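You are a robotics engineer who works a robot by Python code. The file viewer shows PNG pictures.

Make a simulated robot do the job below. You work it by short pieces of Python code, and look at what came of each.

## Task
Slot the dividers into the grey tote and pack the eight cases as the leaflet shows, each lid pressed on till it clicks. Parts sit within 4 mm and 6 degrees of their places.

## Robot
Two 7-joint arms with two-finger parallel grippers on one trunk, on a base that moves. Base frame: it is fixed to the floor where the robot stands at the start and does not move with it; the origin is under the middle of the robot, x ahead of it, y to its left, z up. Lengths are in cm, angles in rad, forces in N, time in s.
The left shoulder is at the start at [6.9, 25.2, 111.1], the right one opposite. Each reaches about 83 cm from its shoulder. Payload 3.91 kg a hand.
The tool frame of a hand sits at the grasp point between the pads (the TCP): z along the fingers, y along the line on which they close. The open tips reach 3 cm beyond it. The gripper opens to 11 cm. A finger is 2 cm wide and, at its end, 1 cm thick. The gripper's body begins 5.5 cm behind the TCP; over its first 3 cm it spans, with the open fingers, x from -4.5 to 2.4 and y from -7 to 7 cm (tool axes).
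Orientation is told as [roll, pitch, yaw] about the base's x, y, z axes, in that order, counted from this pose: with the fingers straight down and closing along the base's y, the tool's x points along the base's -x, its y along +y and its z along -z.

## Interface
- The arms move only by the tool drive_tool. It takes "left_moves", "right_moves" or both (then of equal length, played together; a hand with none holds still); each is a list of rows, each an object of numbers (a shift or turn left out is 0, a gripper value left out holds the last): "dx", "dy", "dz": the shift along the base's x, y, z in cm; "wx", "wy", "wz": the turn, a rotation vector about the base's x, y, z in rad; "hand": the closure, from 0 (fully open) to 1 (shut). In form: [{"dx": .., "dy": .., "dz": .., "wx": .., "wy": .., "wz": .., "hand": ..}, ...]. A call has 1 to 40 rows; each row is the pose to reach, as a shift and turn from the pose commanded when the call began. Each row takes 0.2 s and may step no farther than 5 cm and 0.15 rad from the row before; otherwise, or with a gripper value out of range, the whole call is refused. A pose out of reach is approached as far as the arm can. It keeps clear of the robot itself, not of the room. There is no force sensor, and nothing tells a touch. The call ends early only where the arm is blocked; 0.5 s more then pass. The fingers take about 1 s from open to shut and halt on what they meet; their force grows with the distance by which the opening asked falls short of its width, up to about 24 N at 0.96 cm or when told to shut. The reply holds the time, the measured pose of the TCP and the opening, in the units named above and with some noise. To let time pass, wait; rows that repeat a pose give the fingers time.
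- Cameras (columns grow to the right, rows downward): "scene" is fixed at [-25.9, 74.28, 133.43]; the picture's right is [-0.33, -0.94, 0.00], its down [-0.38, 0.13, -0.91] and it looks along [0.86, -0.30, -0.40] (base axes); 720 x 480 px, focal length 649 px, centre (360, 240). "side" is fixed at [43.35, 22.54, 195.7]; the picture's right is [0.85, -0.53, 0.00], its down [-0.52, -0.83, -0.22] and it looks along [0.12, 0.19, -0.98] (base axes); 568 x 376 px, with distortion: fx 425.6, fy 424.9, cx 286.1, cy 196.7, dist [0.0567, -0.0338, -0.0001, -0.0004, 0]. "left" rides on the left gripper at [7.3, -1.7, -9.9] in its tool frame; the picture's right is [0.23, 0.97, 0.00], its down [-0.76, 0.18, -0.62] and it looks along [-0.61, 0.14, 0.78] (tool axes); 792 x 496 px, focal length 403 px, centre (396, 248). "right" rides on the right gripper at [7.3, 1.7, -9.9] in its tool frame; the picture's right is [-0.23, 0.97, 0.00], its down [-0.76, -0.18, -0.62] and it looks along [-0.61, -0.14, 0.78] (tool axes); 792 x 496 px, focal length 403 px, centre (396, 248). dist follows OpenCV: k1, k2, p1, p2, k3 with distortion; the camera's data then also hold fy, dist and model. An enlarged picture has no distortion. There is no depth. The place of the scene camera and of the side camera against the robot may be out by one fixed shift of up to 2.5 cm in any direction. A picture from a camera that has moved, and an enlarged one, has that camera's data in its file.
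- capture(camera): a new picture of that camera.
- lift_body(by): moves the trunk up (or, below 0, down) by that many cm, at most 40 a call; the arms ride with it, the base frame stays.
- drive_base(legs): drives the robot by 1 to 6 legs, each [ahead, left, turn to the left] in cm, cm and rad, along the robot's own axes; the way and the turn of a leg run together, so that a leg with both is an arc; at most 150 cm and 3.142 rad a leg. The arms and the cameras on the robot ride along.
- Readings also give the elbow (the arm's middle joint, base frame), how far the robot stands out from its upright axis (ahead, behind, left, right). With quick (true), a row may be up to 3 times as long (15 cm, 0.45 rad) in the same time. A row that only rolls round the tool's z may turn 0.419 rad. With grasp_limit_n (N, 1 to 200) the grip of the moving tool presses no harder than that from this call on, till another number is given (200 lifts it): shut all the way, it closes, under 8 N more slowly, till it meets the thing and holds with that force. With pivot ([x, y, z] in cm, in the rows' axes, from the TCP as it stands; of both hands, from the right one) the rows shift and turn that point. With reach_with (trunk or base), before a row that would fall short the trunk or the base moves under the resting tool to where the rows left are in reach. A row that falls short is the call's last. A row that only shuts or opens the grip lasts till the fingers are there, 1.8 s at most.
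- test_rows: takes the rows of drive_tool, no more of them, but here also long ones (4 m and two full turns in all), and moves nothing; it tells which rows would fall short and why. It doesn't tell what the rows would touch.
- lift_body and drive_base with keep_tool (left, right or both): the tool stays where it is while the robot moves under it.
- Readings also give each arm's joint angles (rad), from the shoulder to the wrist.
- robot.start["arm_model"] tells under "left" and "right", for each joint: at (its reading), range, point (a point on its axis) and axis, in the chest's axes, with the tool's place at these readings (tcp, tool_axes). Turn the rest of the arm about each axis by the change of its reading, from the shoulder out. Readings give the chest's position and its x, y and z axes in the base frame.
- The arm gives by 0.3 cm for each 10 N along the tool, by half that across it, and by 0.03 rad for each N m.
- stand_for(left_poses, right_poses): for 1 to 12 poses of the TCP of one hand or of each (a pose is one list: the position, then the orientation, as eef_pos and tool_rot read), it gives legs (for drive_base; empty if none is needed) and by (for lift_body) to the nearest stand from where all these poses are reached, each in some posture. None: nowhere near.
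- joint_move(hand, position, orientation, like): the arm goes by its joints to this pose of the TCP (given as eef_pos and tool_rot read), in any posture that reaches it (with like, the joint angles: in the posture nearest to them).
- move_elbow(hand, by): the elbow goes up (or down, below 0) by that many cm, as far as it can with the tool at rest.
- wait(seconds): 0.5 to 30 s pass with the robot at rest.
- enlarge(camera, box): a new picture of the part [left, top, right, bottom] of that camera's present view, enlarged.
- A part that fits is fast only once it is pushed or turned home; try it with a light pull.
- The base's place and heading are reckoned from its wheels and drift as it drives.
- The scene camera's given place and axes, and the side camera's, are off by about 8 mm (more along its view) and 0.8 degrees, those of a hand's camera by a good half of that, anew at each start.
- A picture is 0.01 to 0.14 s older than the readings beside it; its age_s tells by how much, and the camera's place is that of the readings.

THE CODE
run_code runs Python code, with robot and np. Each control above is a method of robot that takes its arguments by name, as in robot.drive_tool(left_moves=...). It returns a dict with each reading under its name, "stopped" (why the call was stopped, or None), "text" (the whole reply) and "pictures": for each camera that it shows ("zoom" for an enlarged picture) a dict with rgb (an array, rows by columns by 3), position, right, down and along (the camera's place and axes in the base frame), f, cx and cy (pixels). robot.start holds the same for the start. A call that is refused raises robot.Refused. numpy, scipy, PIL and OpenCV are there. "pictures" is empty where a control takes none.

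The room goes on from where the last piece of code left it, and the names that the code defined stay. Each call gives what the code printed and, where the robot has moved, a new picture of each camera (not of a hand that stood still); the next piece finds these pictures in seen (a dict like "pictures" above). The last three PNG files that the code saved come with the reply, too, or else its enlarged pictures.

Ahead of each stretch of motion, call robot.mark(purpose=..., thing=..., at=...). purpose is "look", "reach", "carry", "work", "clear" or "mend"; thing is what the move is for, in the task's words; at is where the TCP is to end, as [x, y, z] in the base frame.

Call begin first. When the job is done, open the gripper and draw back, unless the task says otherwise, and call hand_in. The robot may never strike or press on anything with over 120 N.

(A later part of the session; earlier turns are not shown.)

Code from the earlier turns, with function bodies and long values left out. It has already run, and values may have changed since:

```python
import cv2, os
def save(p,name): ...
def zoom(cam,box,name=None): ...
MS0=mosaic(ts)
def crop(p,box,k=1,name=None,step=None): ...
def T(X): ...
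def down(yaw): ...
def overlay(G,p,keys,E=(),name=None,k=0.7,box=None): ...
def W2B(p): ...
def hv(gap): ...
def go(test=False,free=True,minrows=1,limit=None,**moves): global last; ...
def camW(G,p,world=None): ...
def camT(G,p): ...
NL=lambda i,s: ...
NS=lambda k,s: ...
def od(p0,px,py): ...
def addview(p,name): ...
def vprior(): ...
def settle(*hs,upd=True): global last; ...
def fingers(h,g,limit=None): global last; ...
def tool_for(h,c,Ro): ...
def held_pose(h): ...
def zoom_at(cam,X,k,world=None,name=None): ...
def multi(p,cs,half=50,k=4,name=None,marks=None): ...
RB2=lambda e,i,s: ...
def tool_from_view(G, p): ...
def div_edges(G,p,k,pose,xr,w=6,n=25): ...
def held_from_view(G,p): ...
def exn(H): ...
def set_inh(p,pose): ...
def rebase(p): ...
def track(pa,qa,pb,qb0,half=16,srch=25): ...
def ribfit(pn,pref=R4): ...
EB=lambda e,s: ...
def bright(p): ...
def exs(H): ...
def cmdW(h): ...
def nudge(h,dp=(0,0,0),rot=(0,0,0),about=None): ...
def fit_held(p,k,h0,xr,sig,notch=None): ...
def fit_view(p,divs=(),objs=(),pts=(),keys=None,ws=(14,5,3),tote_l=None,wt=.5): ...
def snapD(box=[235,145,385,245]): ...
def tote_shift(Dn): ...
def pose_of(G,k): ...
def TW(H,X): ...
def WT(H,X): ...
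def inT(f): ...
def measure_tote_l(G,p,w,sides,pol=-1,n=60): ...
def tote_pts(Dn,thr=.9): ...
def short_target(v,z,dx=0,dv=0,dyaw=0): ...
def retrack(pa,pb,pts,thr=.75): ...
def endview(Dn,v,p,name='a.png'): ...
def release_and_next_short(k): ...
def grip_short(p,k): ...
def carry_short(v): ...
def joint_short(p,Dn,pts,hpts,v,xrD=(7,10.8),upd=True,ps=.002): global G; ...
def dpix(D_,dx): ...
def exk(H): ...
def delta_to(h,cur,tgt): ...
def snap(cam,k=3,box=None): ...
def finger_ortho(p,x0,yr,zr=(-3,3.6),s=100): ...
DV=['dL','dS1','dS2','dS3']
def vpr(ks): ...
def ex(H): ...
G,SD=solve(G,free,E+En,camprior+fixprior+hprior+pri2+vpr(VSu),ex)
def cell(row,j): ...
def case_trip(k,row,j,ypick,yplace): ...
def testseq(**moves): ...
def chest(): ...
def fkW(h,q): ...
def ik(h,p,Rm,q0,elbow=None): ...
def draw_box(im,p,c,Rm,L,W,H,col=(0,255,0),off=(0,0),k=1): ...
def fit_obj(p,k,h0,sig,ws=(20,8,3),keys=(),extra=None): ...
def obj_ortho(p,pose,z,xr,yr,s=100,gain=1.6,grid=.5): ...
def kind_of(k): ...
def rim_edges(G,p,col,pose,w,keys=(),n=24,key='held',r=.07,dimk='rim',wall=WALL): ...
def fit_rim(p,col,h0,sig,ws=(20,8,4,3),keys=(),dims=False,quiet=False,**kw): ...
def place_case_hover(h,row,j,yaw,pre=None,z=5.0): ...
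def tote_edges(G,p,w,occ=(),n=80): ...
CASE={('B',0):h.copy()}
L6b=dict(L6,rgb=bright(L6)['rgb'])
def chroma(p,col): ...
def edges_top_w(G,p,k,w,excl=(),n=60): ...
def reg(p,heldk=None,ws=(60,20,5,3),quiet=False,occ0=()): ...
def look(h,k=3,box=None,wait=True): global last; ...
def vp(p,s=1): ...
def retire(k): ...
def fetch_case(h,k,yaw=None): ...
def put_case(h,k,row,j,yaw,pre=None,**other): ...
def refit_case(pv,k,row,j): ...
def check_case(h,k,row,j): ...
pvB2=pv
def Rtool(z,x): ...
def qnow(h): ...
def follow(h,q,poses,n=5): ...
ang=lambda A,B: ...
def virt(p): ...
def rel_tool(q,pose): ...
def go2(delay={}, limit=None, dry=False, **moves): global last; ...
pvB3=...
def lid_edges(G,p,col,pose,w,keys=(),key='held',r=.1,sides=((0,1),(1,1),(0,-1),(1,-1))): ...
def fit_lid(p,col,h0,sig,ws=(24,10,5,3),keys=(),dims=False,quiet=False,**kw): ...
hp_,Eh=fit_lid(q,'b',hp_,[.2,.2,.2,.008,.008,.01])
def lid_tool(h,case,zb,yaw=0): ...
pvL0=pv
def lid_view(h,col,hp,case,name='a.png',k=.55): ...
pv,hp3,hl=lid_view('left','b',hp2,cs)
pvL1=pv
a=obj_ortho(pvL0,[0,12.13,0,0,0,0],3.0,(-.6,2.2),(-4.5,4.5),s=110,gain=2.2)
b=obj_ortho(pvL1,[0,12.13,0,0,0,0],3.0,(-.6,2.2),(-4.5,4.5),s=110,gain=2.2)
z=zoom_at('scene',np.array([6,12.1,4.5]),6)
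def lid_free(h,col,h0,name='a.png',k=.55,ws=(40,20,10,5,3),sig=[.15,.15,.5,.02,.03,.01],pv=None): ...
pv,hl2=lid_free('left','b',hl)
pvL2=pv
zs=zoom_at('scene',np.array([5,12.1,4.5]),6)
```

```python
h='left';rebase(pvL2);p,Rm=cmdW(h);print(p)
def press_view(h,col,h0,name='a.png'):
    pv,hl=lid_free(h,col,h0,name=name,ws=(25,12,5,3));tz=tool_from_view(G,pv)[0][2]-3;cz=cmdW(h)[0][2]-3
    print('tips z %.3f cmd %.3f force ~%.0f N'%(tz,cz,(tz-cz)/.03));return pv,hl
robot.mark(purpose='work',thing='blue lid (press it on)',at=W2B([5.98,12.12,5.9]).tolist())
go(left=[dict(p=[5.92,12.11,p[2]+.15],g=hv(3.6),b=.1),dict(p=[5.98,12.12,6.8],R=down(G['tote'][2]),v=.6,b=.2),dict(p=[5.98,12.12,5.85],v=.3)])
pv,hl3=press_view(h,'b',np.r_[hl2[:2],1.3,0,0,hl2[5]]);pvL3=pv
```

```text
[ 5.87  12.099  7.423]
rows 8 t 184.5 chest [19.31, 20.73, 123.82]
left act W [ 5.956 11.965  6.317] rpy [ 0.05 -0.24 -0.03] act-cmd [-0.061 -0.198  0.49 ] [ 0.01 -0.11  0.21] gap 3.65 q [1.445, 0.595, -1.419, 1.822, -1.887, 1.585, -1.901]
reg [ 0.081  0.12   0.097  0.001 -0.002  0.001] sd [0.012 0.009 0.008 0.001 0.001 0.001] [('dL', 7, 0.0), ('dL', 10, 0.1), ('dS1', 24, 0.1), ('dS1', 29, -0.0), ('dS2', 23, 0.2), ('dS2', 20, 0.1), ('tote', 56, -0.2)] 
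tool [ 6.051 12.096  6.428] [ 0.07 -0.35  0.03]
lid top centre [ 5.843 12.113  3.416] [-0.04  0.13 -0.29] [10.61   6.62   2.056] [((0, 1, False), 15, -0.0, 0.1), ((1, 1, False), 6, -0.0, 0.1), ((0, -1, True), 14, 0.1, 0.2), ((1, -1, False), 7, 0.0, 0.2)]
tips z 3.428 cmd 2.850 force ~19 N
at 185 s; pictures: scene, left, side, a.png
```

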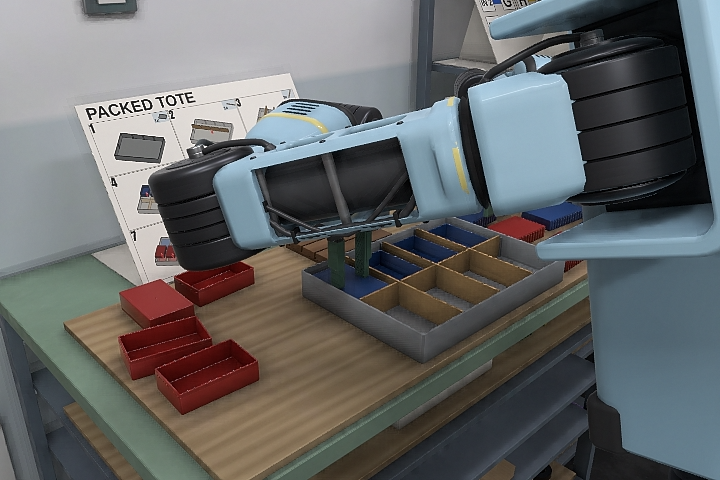

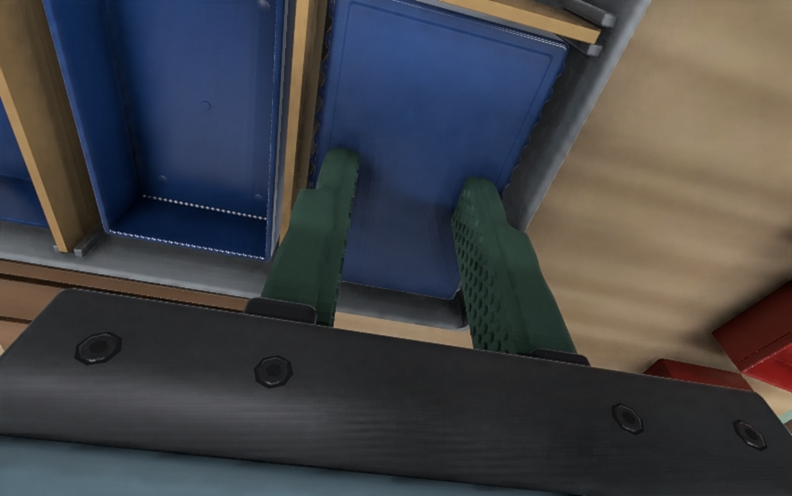

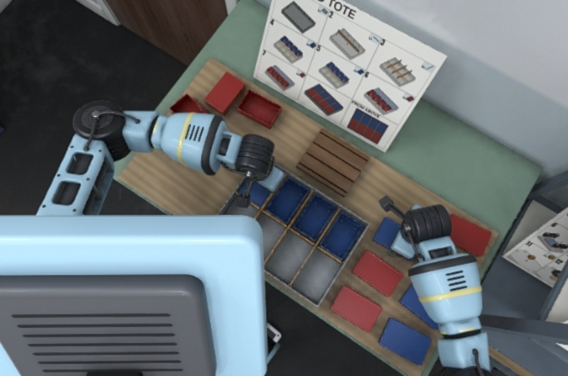

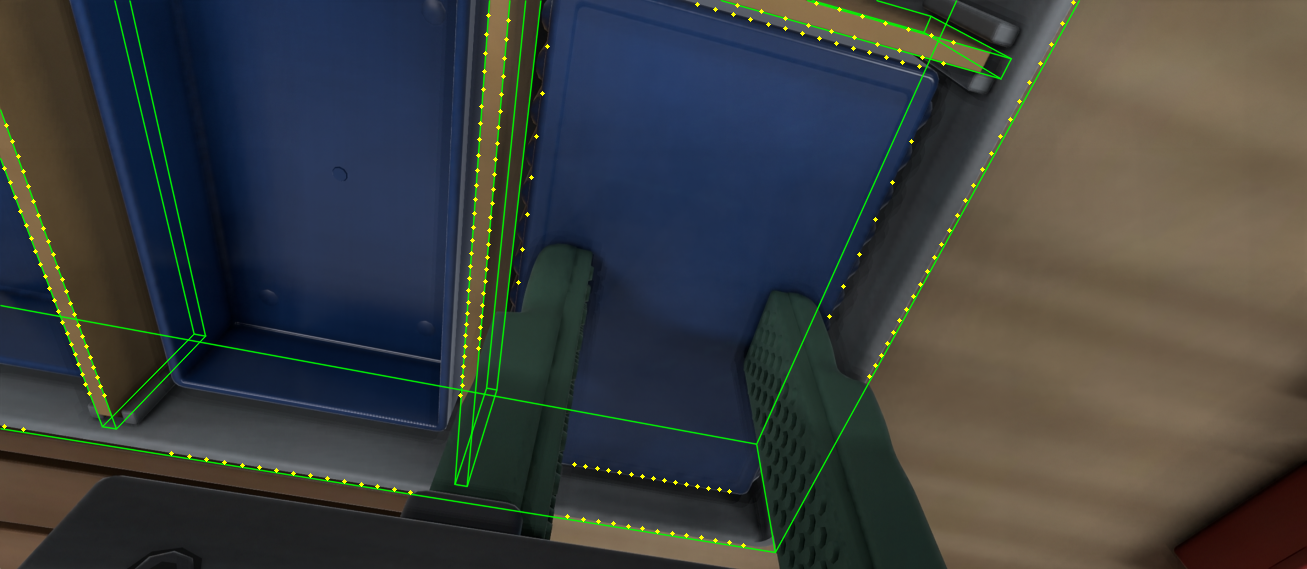

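```python
p,Rm=cmdW(h)
robot.mark(purpose='work',thing='blue lid (press it on)',at=W2B([5.95,12.12,6.2]).tolist())
go(left=[dict(p=p+[-.03,0,-.75],v=.25)])
pv,hl4=press_view(h,'b',hl3);pvL4=pv
```

```text
rows 5 t 186.1 chest [19.15, 20.69, 123.7]
left act W [ 5.878 12.01   6.303] rpy [-0.03 -0.39  0.07] act-cmd [-0.109 -0.153  1.226] [-0.07 -0.25  0.31] gap 3.65 q [1.443, 0.593, -1.419, 1.82, -1.89, 1.583, -1.902]
reg [ 0.153  0.064  0.08   0.002 -0.002 -0.   ] sd [0.012 0.009 0.008 0.001 0.001 0.001] [('dL', 7, 0.0), ('dL', 10, 0.0), ('dS1', 23, 0.1), ('dS1', 29, 0.0), ('dS2', 23, 0.2), ('dS2', 20, 0.1), ('tote', 55, -0.2)] 
tool [ 6.061 12.067  6.397] [ 0.06 -0.48  0.04]
lid top centre [ 5.99  12.085  3.351] [-0.06  1.05 -0.26] [10.61   6.62   2.056] [((0, 1, False), 15, 0.0, 0.0), ((1, 1, False), 6, 0.0, 0.7), ((0, -1, True), 16, -0.0, 0.1), ((1, -1, False), 7, 0.0, 0.1)]
tips z 3.397 cmd 2.100 force ~43 N
at 187 s; pictures: scene, side, a.png
```

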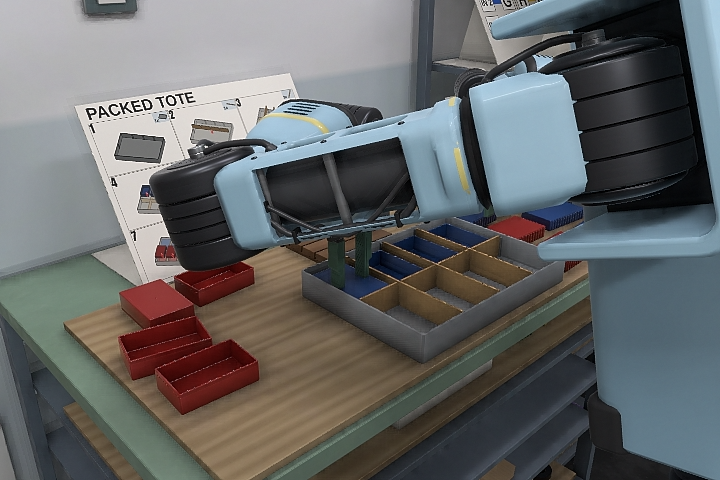

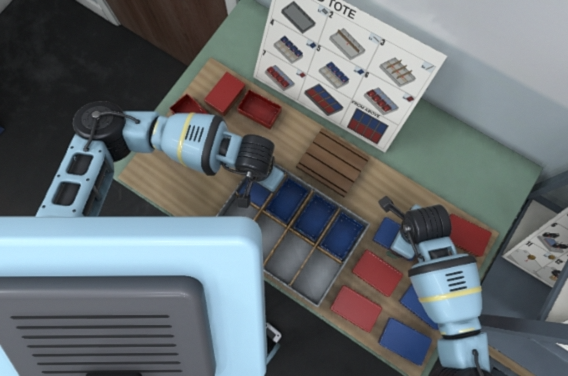

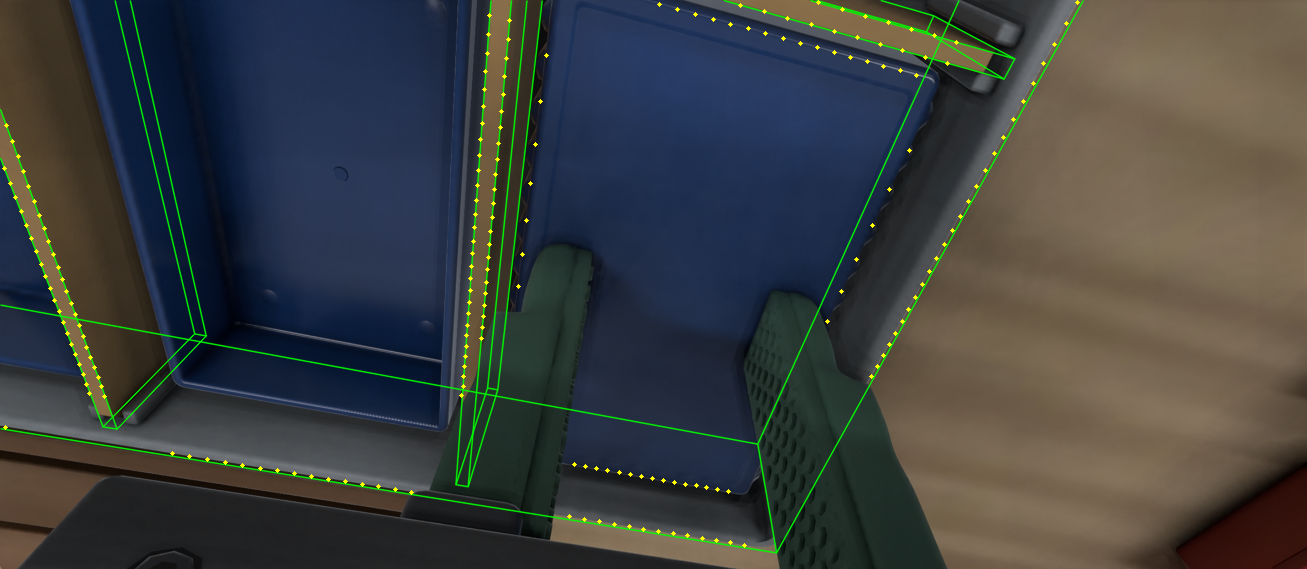

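```python
ims=[obj_ortho(pp,[5.95,12.1,0,0,0,0],z,(-6.2,6.2),(-4.2,4.2),s=75,gain=2.4) for pp,z in((pvL2,3.65),(pvL4,3.40))]
save(np.vstack(ims),'a.png')
zs=zoom_at('scene',np.array([5,12.1,4.5]),6);G['top_t']=np.array([5.97,12.1,3.40-2.056,0,0,-.004])
overlay(G,bright(zs),['top_t'],name='b.png',k=1.6)
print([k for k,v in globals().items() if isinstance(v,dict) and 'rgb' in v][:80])
```

```text
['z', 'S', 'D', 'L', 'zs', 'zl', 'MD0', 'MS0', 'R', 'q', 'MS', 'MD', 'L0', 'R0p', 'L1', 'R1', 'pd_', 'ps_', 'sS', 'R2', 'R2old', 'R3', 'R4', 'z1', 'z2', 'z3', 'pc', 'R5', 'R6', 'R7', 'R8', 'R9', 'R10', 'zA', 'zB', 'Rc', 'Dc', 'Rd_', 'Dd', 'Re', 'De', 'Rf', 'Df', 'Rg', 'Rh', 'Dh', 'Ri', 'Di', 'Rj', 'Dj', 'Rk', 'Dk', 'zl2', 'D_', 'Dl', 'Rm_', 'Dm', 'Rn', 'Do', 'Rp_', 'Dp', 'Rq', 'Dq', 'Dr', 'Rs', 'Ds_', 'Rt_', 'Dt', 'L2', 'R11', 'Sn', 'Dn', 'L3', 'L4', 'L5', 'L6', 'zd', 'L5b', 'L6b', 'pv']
at 187 s; pictures: a.png, b.png
```

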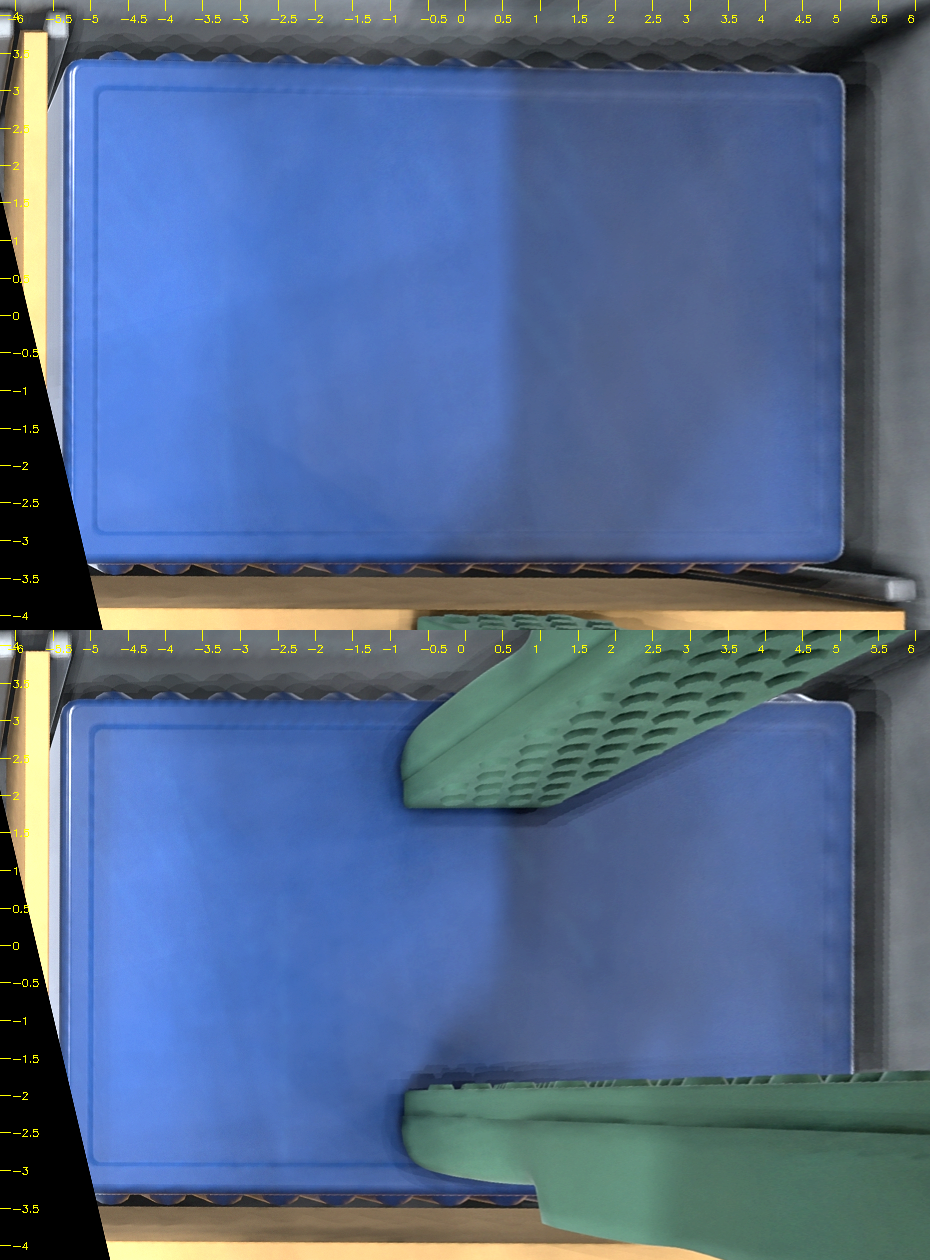

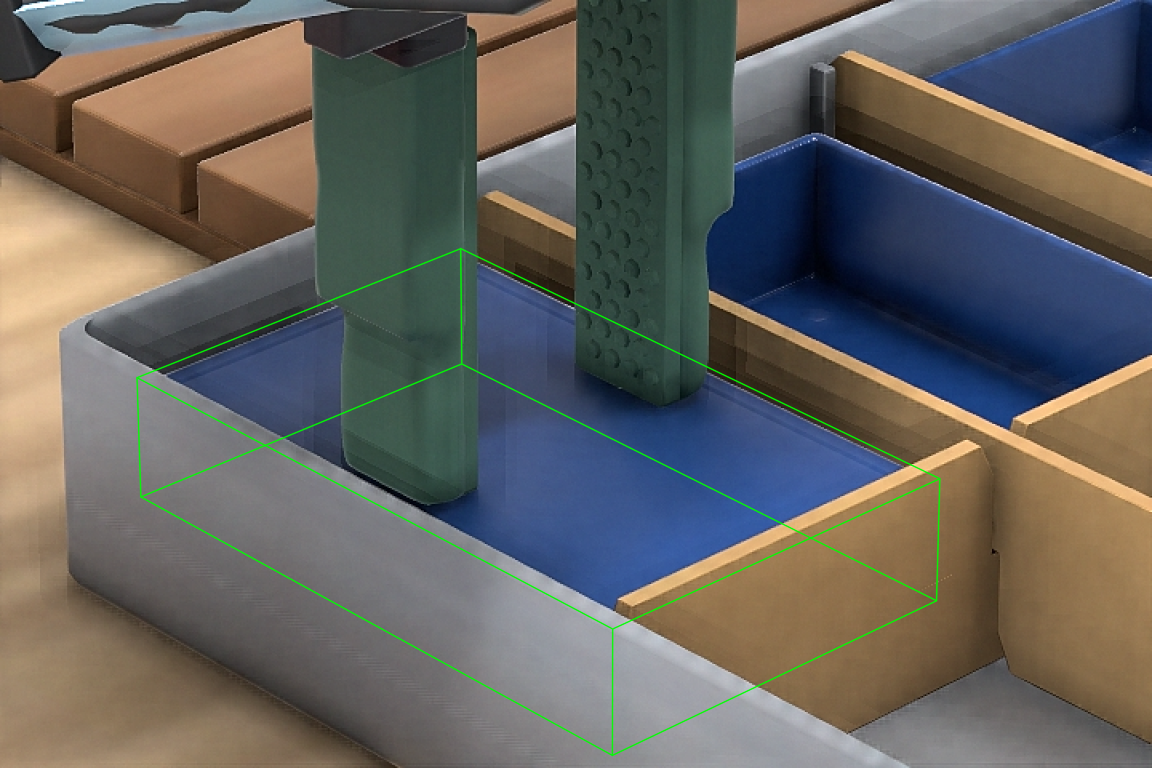

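```python
p,Rm=cmdW(h)
ok=go(left=[dict(p=p+[-.03,0,-.55],v=.25)])
pv,hl5=press_view(h,'b',hl3);pvL5=pv
```

```text
rows 4 t 187.7 chest [19.1, 20.65, 123.7]
left act W [ 5.877 12.016  6.418] rpy [-0.04 -0.59  0.  ] act-cmd [-0.08  -0.147  1.891] [-0.08 -0.45  0.24] gap 3.65 q [1.442, 0.593, -1.419, 1.819, -1.892, 1.581, -1.904]
reg [ 0.173  0.019 -0.051  0.001 -0.002  0.   ] sd [0.012 0.009 0.008 0.001 0.001 0.001] [('dL', 7, 0.0), ('dL', 10, 0.1), ('dS1', 22, 0.1), ('dS1', 29, 0.0), ('dS2', 23, 0.2), ('dS2', 20, 0.1), ('tote', 55, -0.2)] 
tool [ 6.069 12.033  6.38 ] [ 0.01 -0.68  0.02]
lid top centre [ 5.874 12.049  3.391] [-0.06  0.08 -0.26] [10.61   6.62   2.056] [((0, 1, False), 15, -0.0, 0.0), ((1, 1, False), 6, 0.1, 0.2), ((0, -1, True), 14, -0.0, 0.1), ((1, -1, False), 7, 0.0, 0.1)]
tips z 3.380 cmd 1.550 force ~61 N
at 188 s; pictures: scene, side, a.png
```

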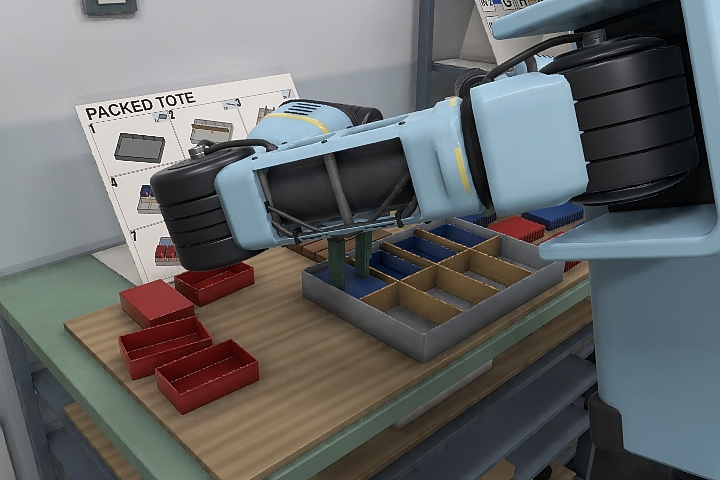

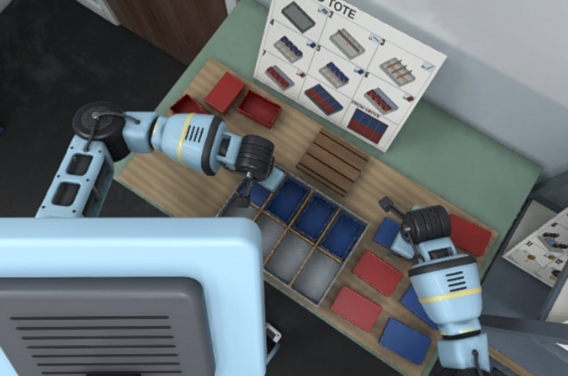

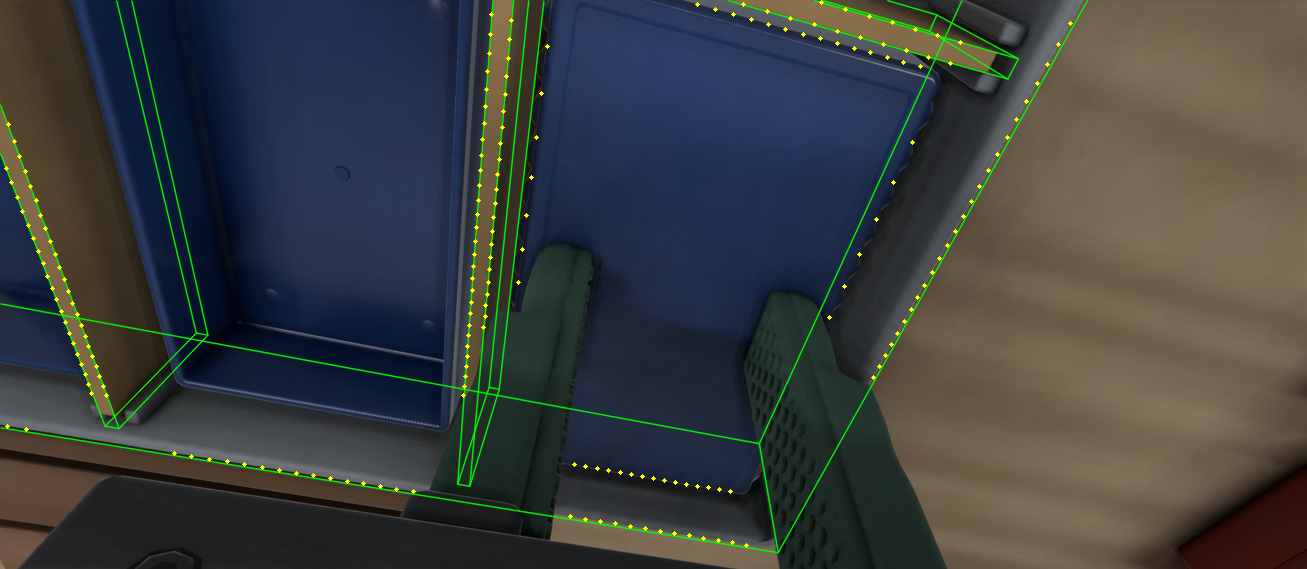

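```python
for k in ['S','L','MS0','MS','Sn','sS','ps_']:
    v=globals()[k];print(k,v['rgb'].shape,v.get('cam'),round(v['f']))
save(cv2.resize(MS0['rgb'],None,fx=.4,fy=.4,interpolation=cv2.INTER_AREA),'a.png')
z=zoom('side',[300,55,420,135]);save(cv2.resize(z['rgb'],None,fx=2,fy=2,interpolation=cv2.INTER_CUBIC),'b.png')
```

```text
S (480, 720, 3) None 649
L (496, 792, 3) None 403
MS0 (1920, 3480, 3) scene 3895
MS (1920, 3480, 3) None 3895
Sn (990, 1740, 3) scene 3895
sS (480, 720, 3) scene 649
ps_ (1920, 3480, 3) scene 3895
at 188 s; pictures: a.png, b.png
```

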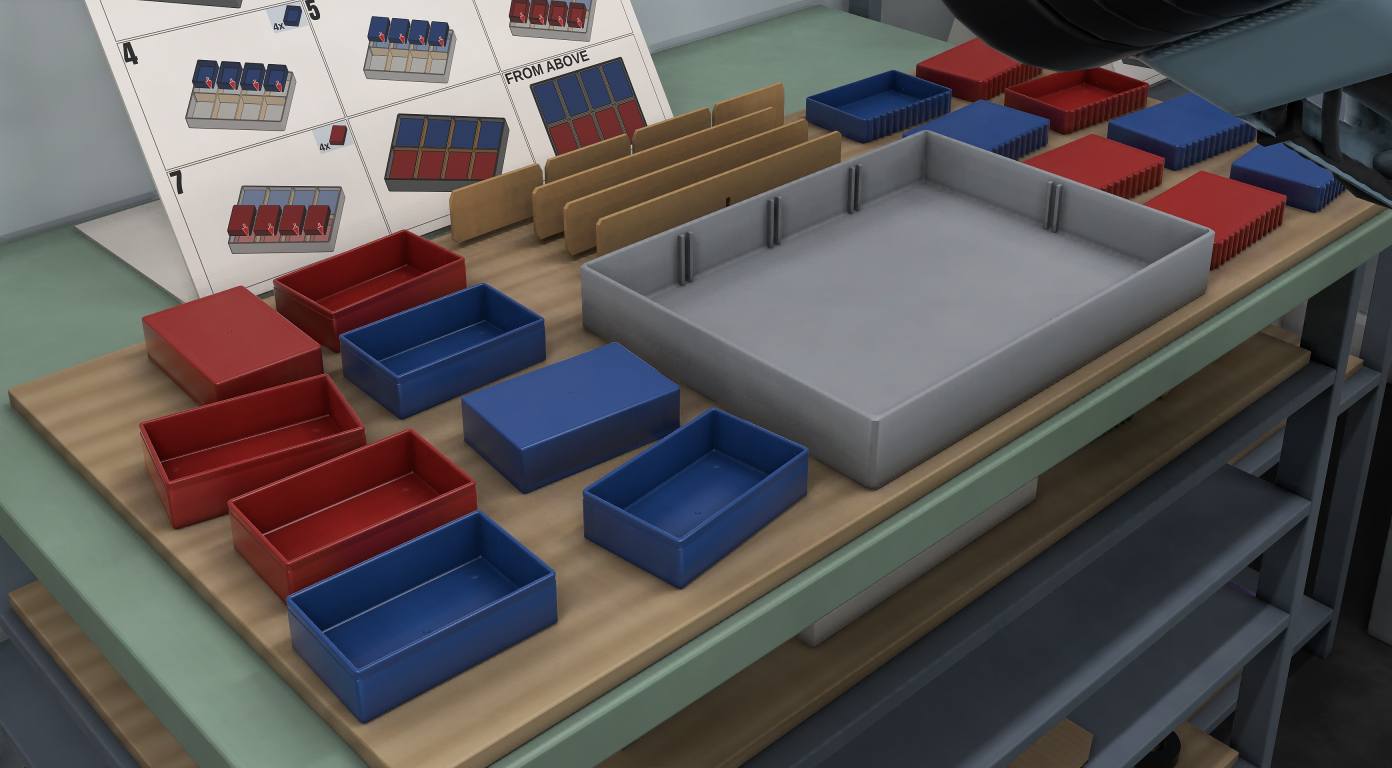

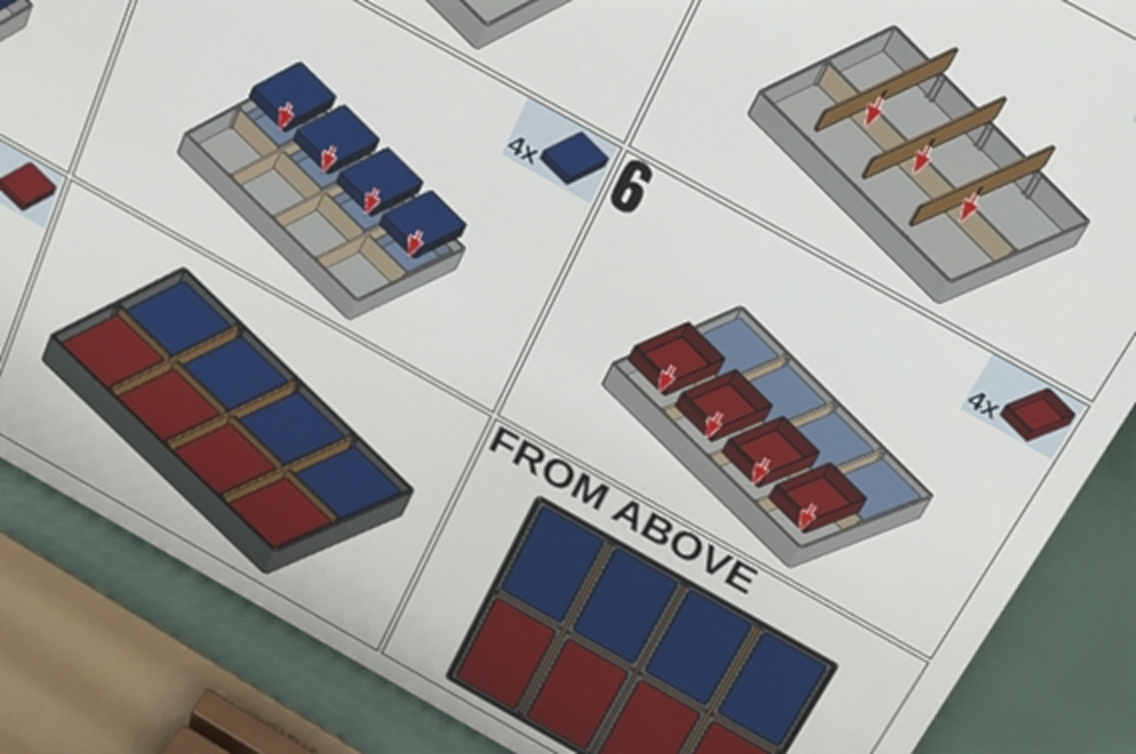

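```python
im=crop(bright(MS0),[930,250,1310,510],4,'a.png',step=20)
im=crop(bright(MS0),[820,60,1760,620],1.6,'b.png',step=50)
```

```text
at 188 s; pictures: a.png, b.png
```

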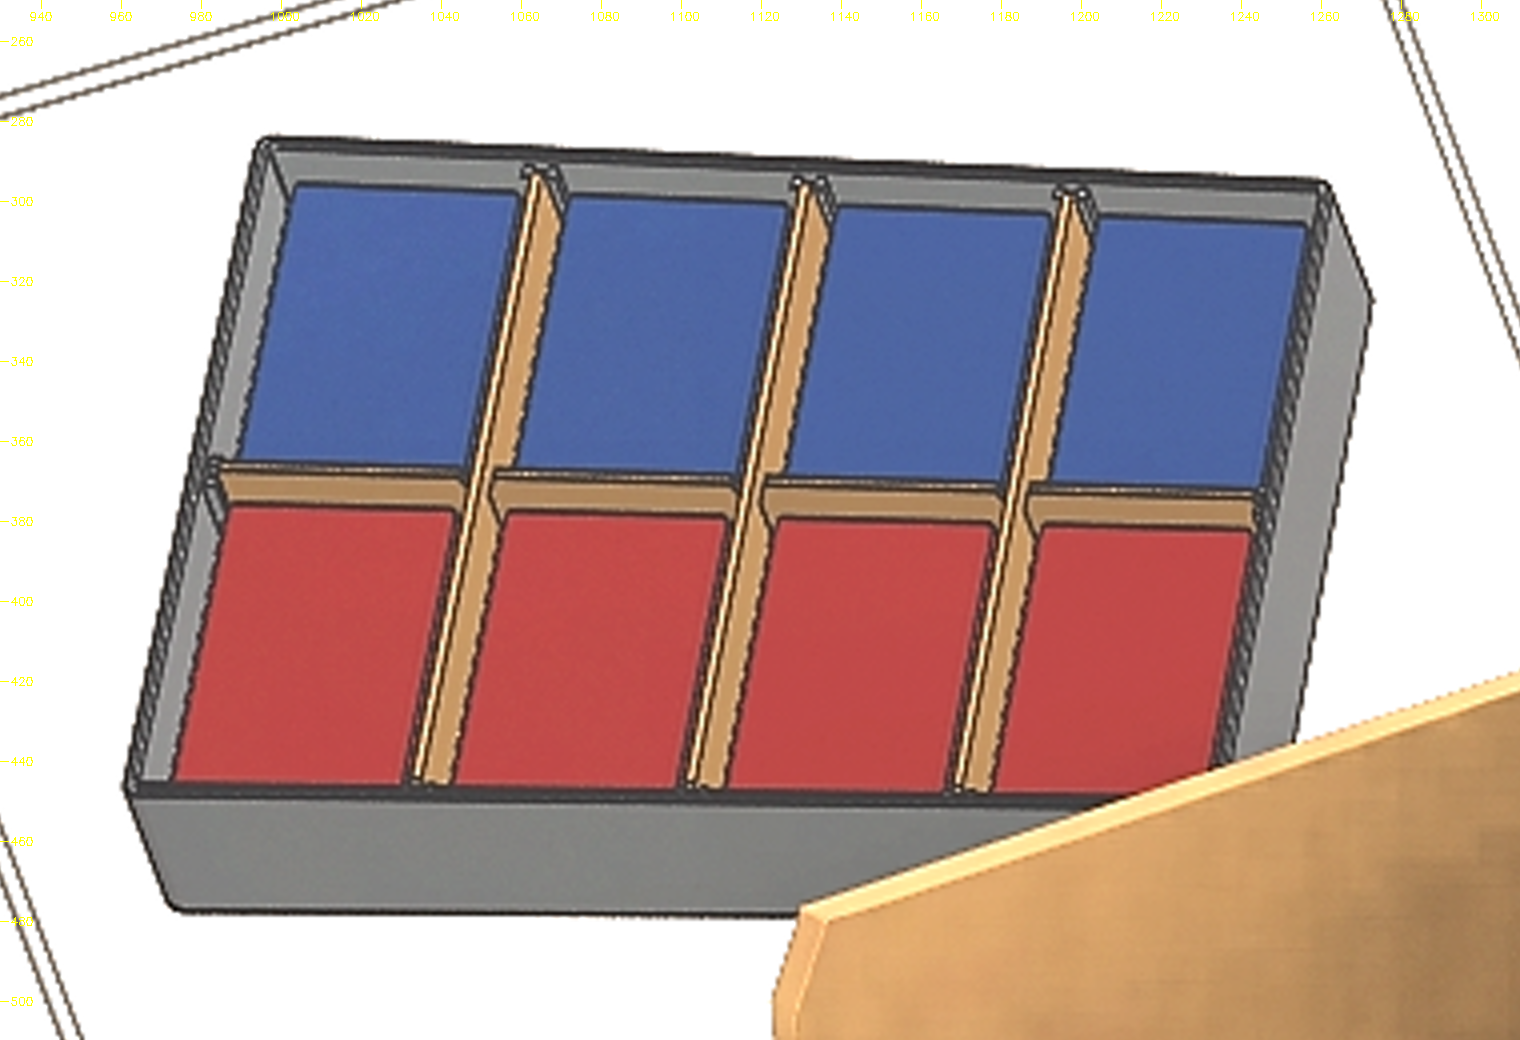

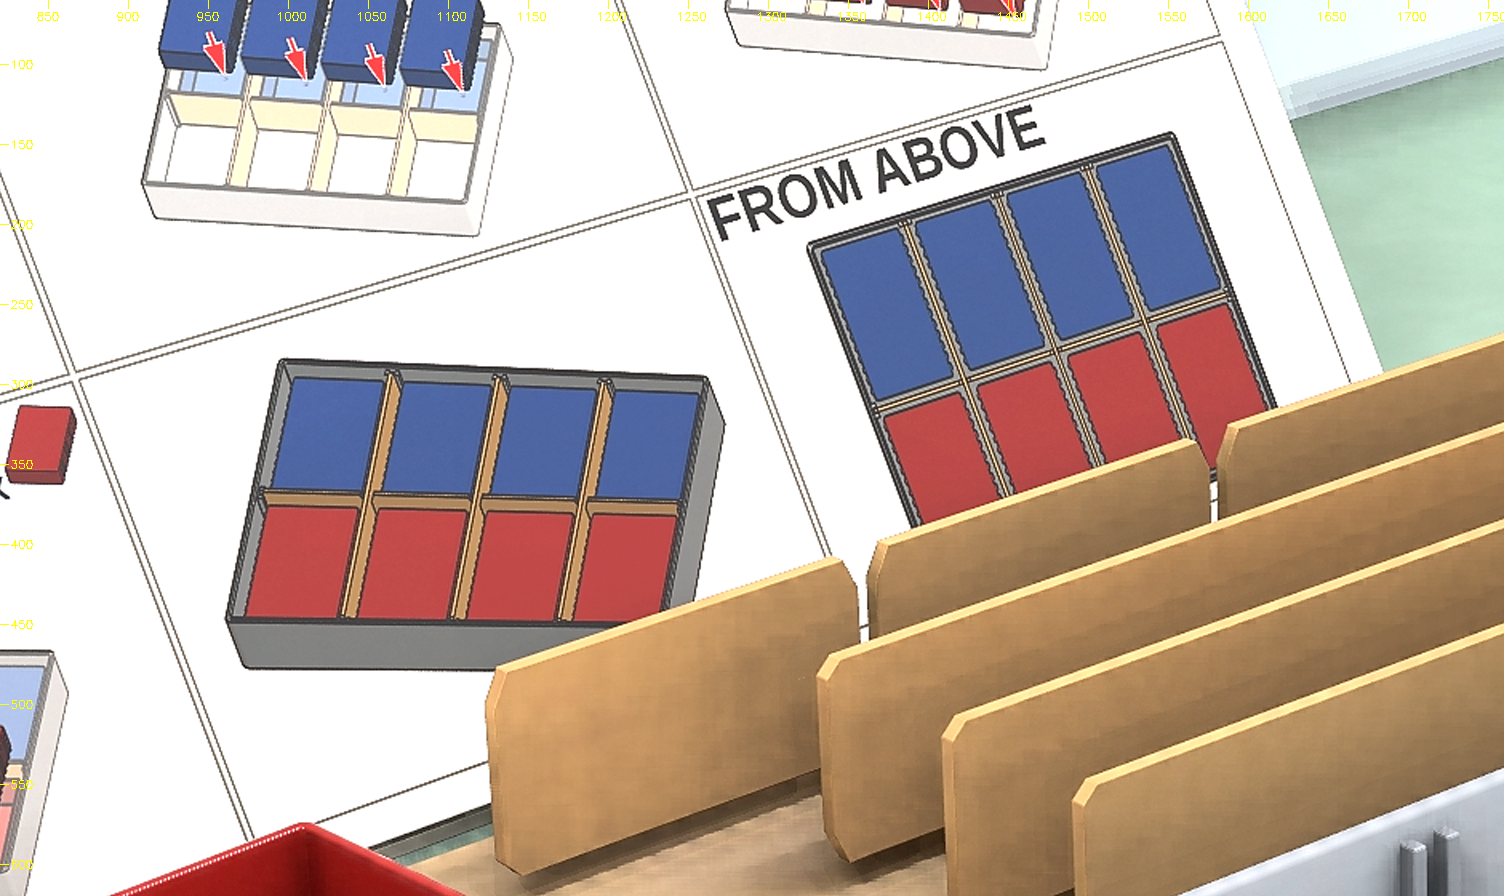

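```python
for k,v in list(globals().items()):
    if isinstance(v,dict) and 'rgb' in v and v.get('cam') in('left','right') and v.get('vk','').startswith(('v_n','v_L5','v_L6')): print(k,v['vk'],v['rgb'].shape,tool_from_view(G,v)[0].round(2))
ims=[]
for pp,cs in((L6b,CASE[('B',0)]),(pvB2,CASE[('B',2)]),(pvB3,CASE[('B',3)])):
    ims.append(obj_ortho(pp,cs,0.2,(-5.8,5.8),(-3.6,3.6),s=60,gain=2.6))
a=np.vstack(ims)
ims=[]
for pp,cs in((L6b,CASE[('B',0)]),(pvB2,CASE[('B',2)]),(pvB3,CASE[('B',3)])):
    ims.append(obj_ortho(pp,cs,2.72,(-5.8,5.8),(-3.6,3.6),s=60,gain=2.6))
save(np.hstack([a,np.vstack(ims)]),'a.png')
```

```text
L5 v_L5 (1035, 2376, 3) [ 6.17 12.22  8.88]
L6 v_L6 (1035, 2376, 3) [ 6.03 12.17  4.22]
L5b v_L5 (1035, 2376, 3) [ 6.17 12.22  8.88]
L6b v_L6 (1035, 2376, 3) [ 6.03 12.17  4.22]
pv v_n18 (1035, 2376, 3) [ 6.07 12.03  6.38]
pvB2 v_n4 (1035, 2376, 3) [ 6.03 -4.03  4.32]
pvF v_n5 (1035, 1800, 3) [ 2.62 24.22  3.97]
pvH v_n6 (1035, 1800, 3) [ 5.99 -5.85 18.  ]
pvH2 v_n7 (1035, 1800, 3) [ 5.89 -2.66 18.02]
pvB3 v_n8 (1035, 2376, 3) [  5.79 -12.1    4.43]
pvLF v_n9 (1400, 1720, 3) [ 23.18 -24.22   3.78]
pvH3 v_n10 (1050, 1350, 3) [ 5.93  6.25 17.98]
pvL0 v_n13 (1035, 2376, 3) [ 5.86 12.17  8.08]
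pvL1 v_n14 (1035, 2376, 3) [ 5.86 12.09  7.62]
pp v_n14 (1035, 2376, 3) [ 5.86 12.09  7.62]
pvL2 v_n15 (1035, 2376, 3) [ 5.87 12.1   7.42]
pvL3 v_n16 (1035, 2376, 3) [ 6.05 12.1   6.43]
pvL4 v_n17 (1035, 2376, 3) [ 6.06 12.07  6.4 ]
pvL5 v_n18 (1035, 2376, 3) [ 6.07 12.03  6.38]
at 188 s; pictures: a.png
```

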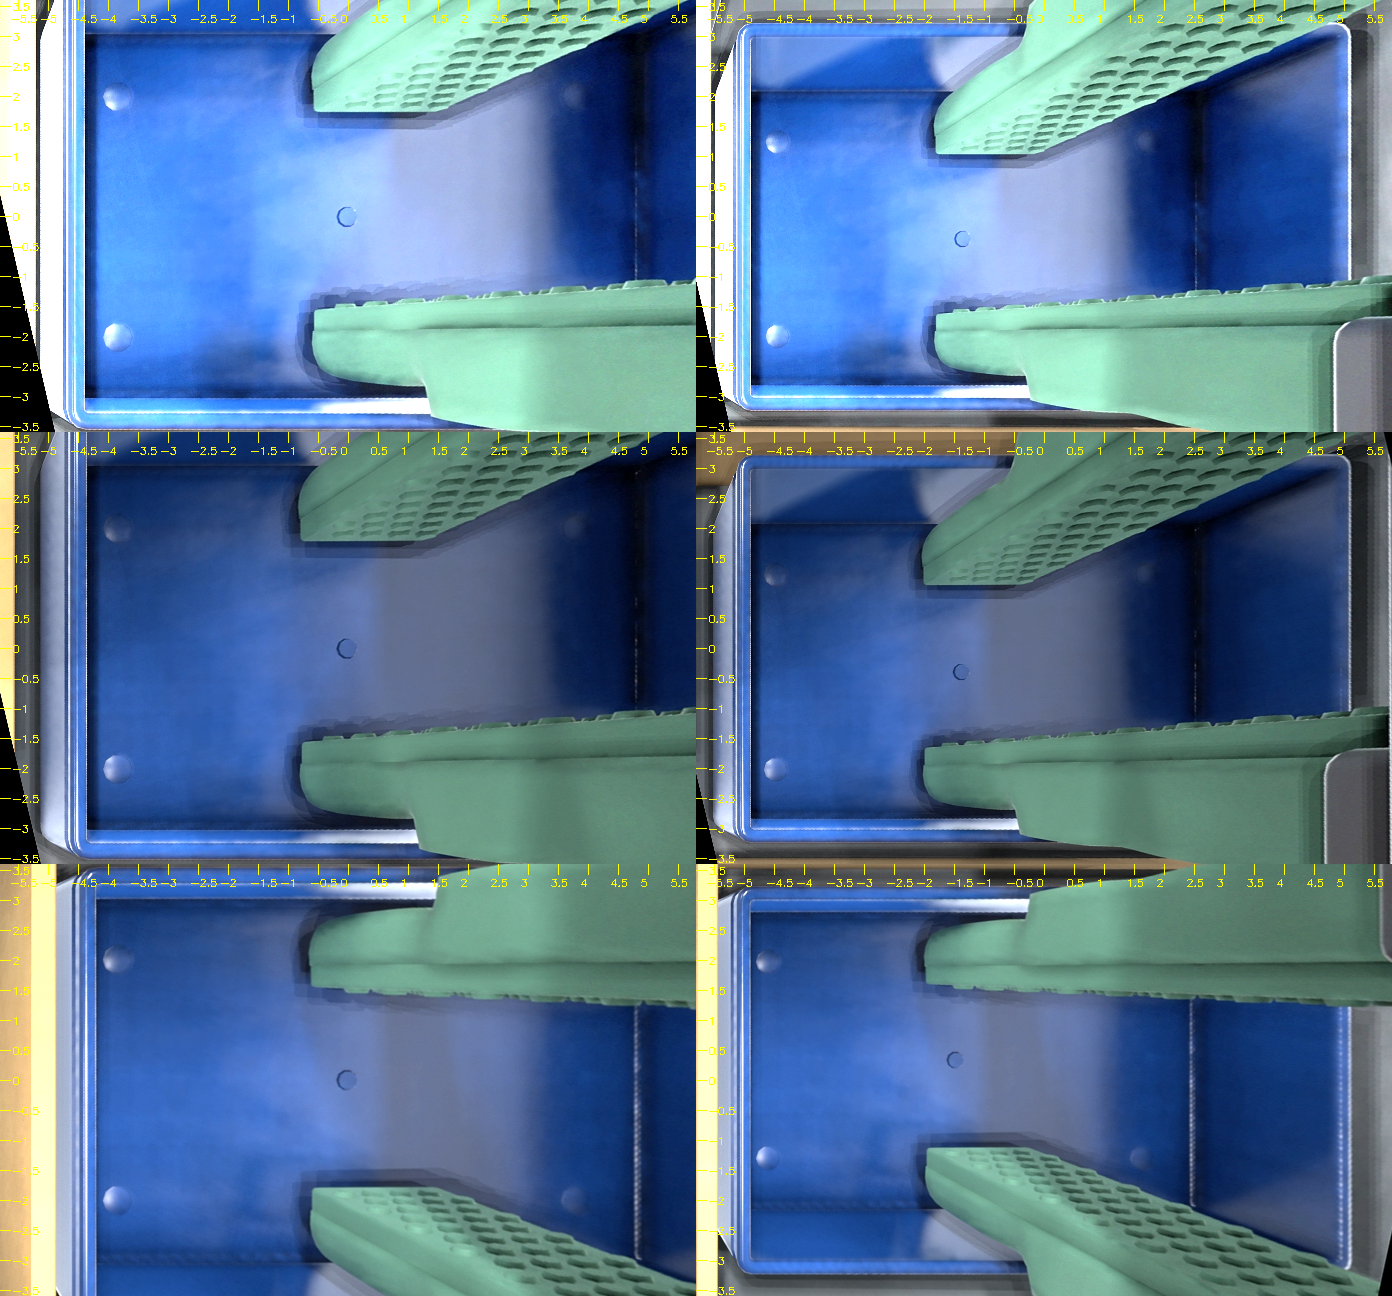

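```python
ims=[]
for pp in(pvL0,pvL2,pvL3):
    ims.append(np.hstack([obj_ortho(pp,CASE[('B',1)],z,(-5.6,5.6),(-3.6,3.6),s=62,gain=2.6) for z in(0.2,2.72)]))
save(np.vstack(ims),'a.png')
ims=[obj_ortho(pvB3,CASE[('B',2)],z,(-5.6,5.6),(-3.6,3.6),s=62,gain=2.6) for z in(0.2,2.72)]
ims2=[obj_ortho(pvB2,CASE[('B',1)],z,(-5.6,5.6),(-3.6,3.6),s=62,gain=2.6) for z in(0.2,2.72)]
save(np.vstack([np.hstack(ims),np.hstack(ims2)]),'b.png')
```

```text
at 188 s; pictures: a.png, b.png
```

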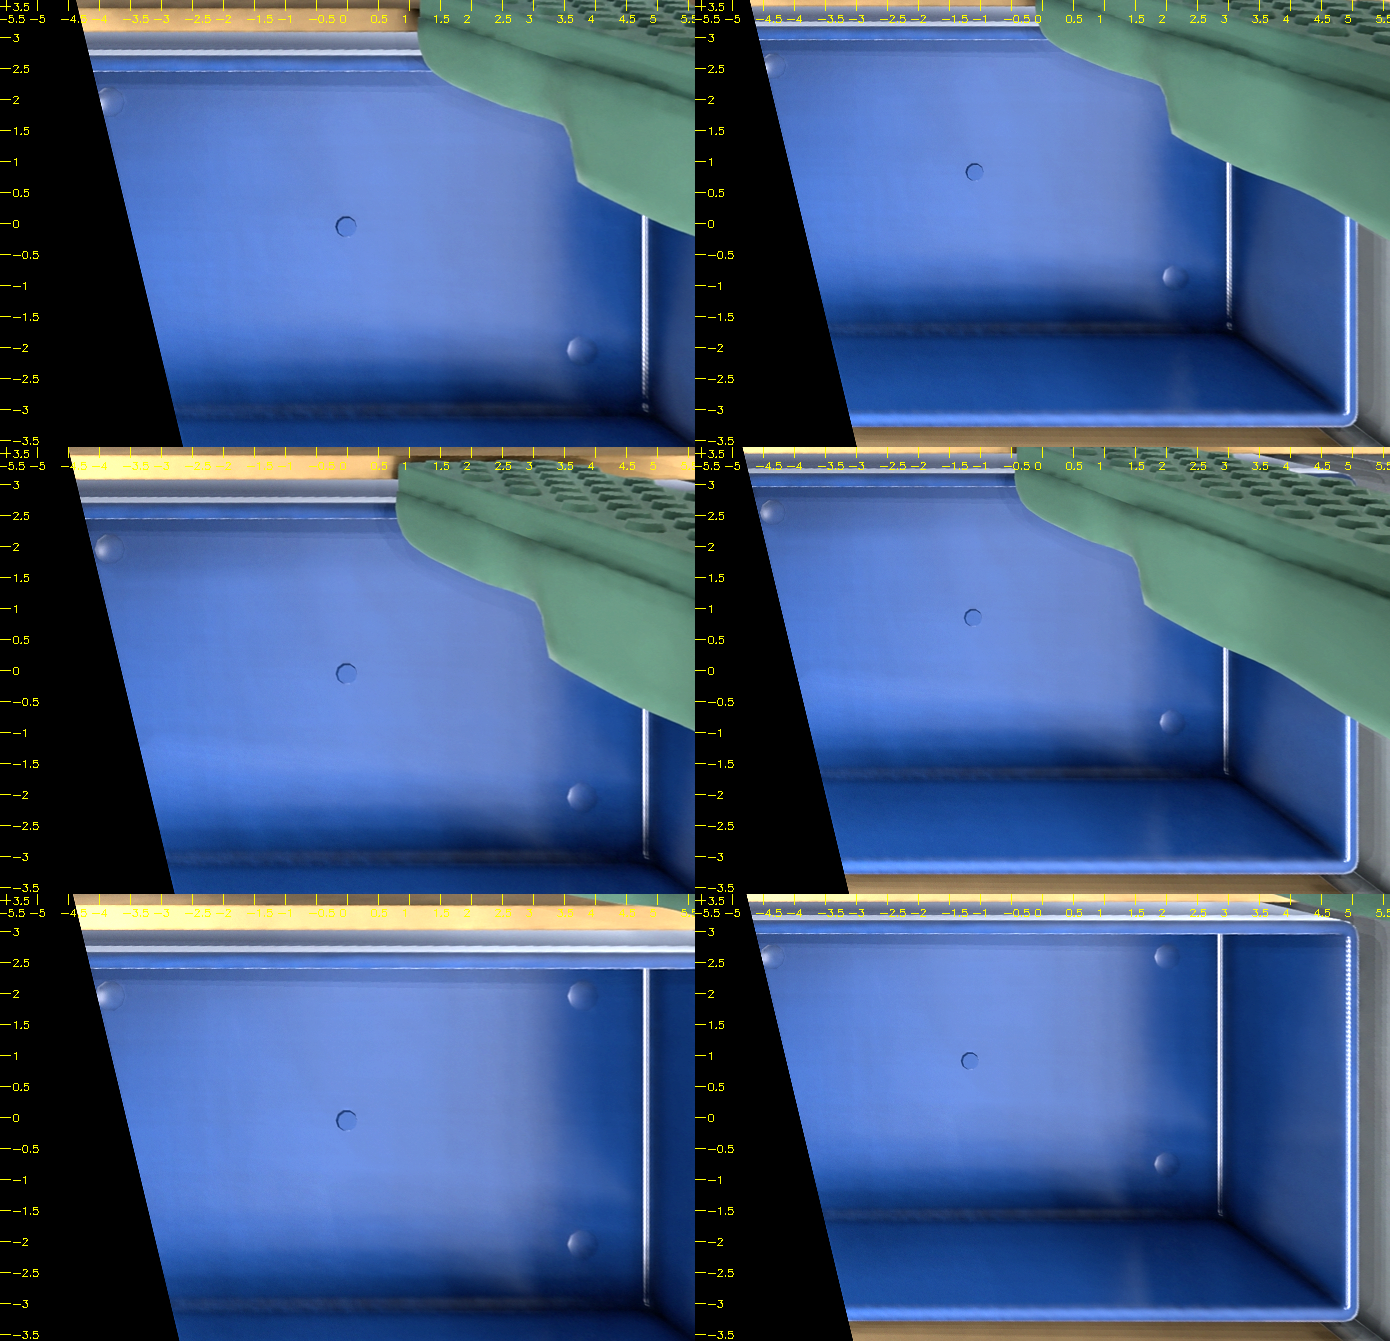

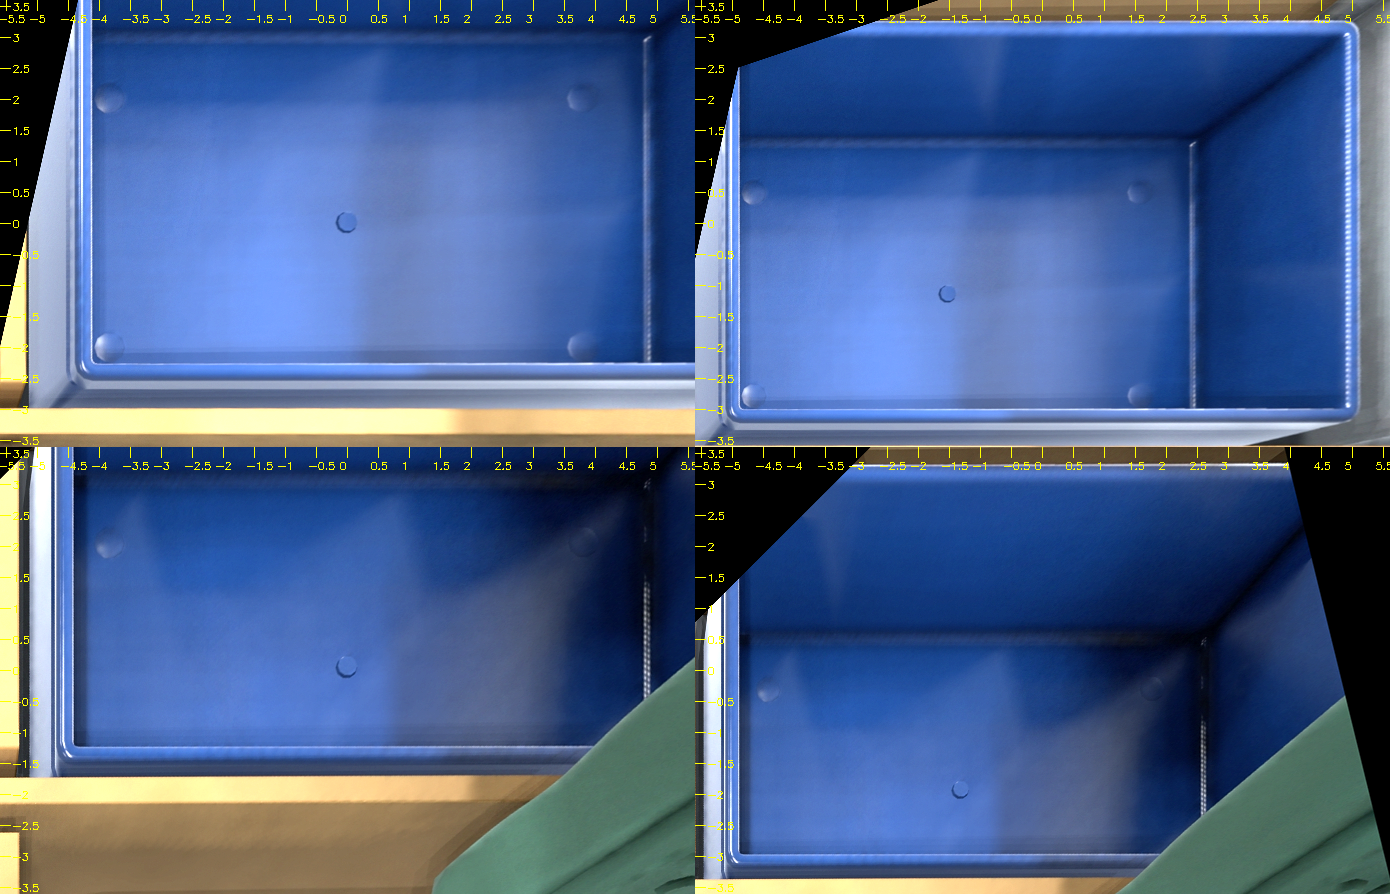

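```python
LIDS={('B',0):hl5.copy()}
pv=look('right',box=[150,0,600,350],wait=False);q=virt(pv)
hpR,Eh=fit_lid(q,'b',[0,0,-5.9,0,0,0],[.2,.2,.2,.003,.003,.02])
overlay(G,q,[],Eh,name='a.png',k=.8)
print(cmdW('right')[0],tool_from_view(G,pv)[0])
```

```text
lid top centre [ 0.099  0.122 -3.813] [-0.04  0.02  0.01] [10.61   6.62   2.056] [((0, 1, False), 20, 0.0, 0.3), ((1, 1, False), 12, 0.3, 0.5), ((0, -1, True), 20, -0.0, 0.2), ((1, -1, False), 12, 0.4, 0.4)]
[ 13.166 -24.27    5.95 ] [ 13.06  -24.268   5.881]
at 188 s; pictures: a.png
```

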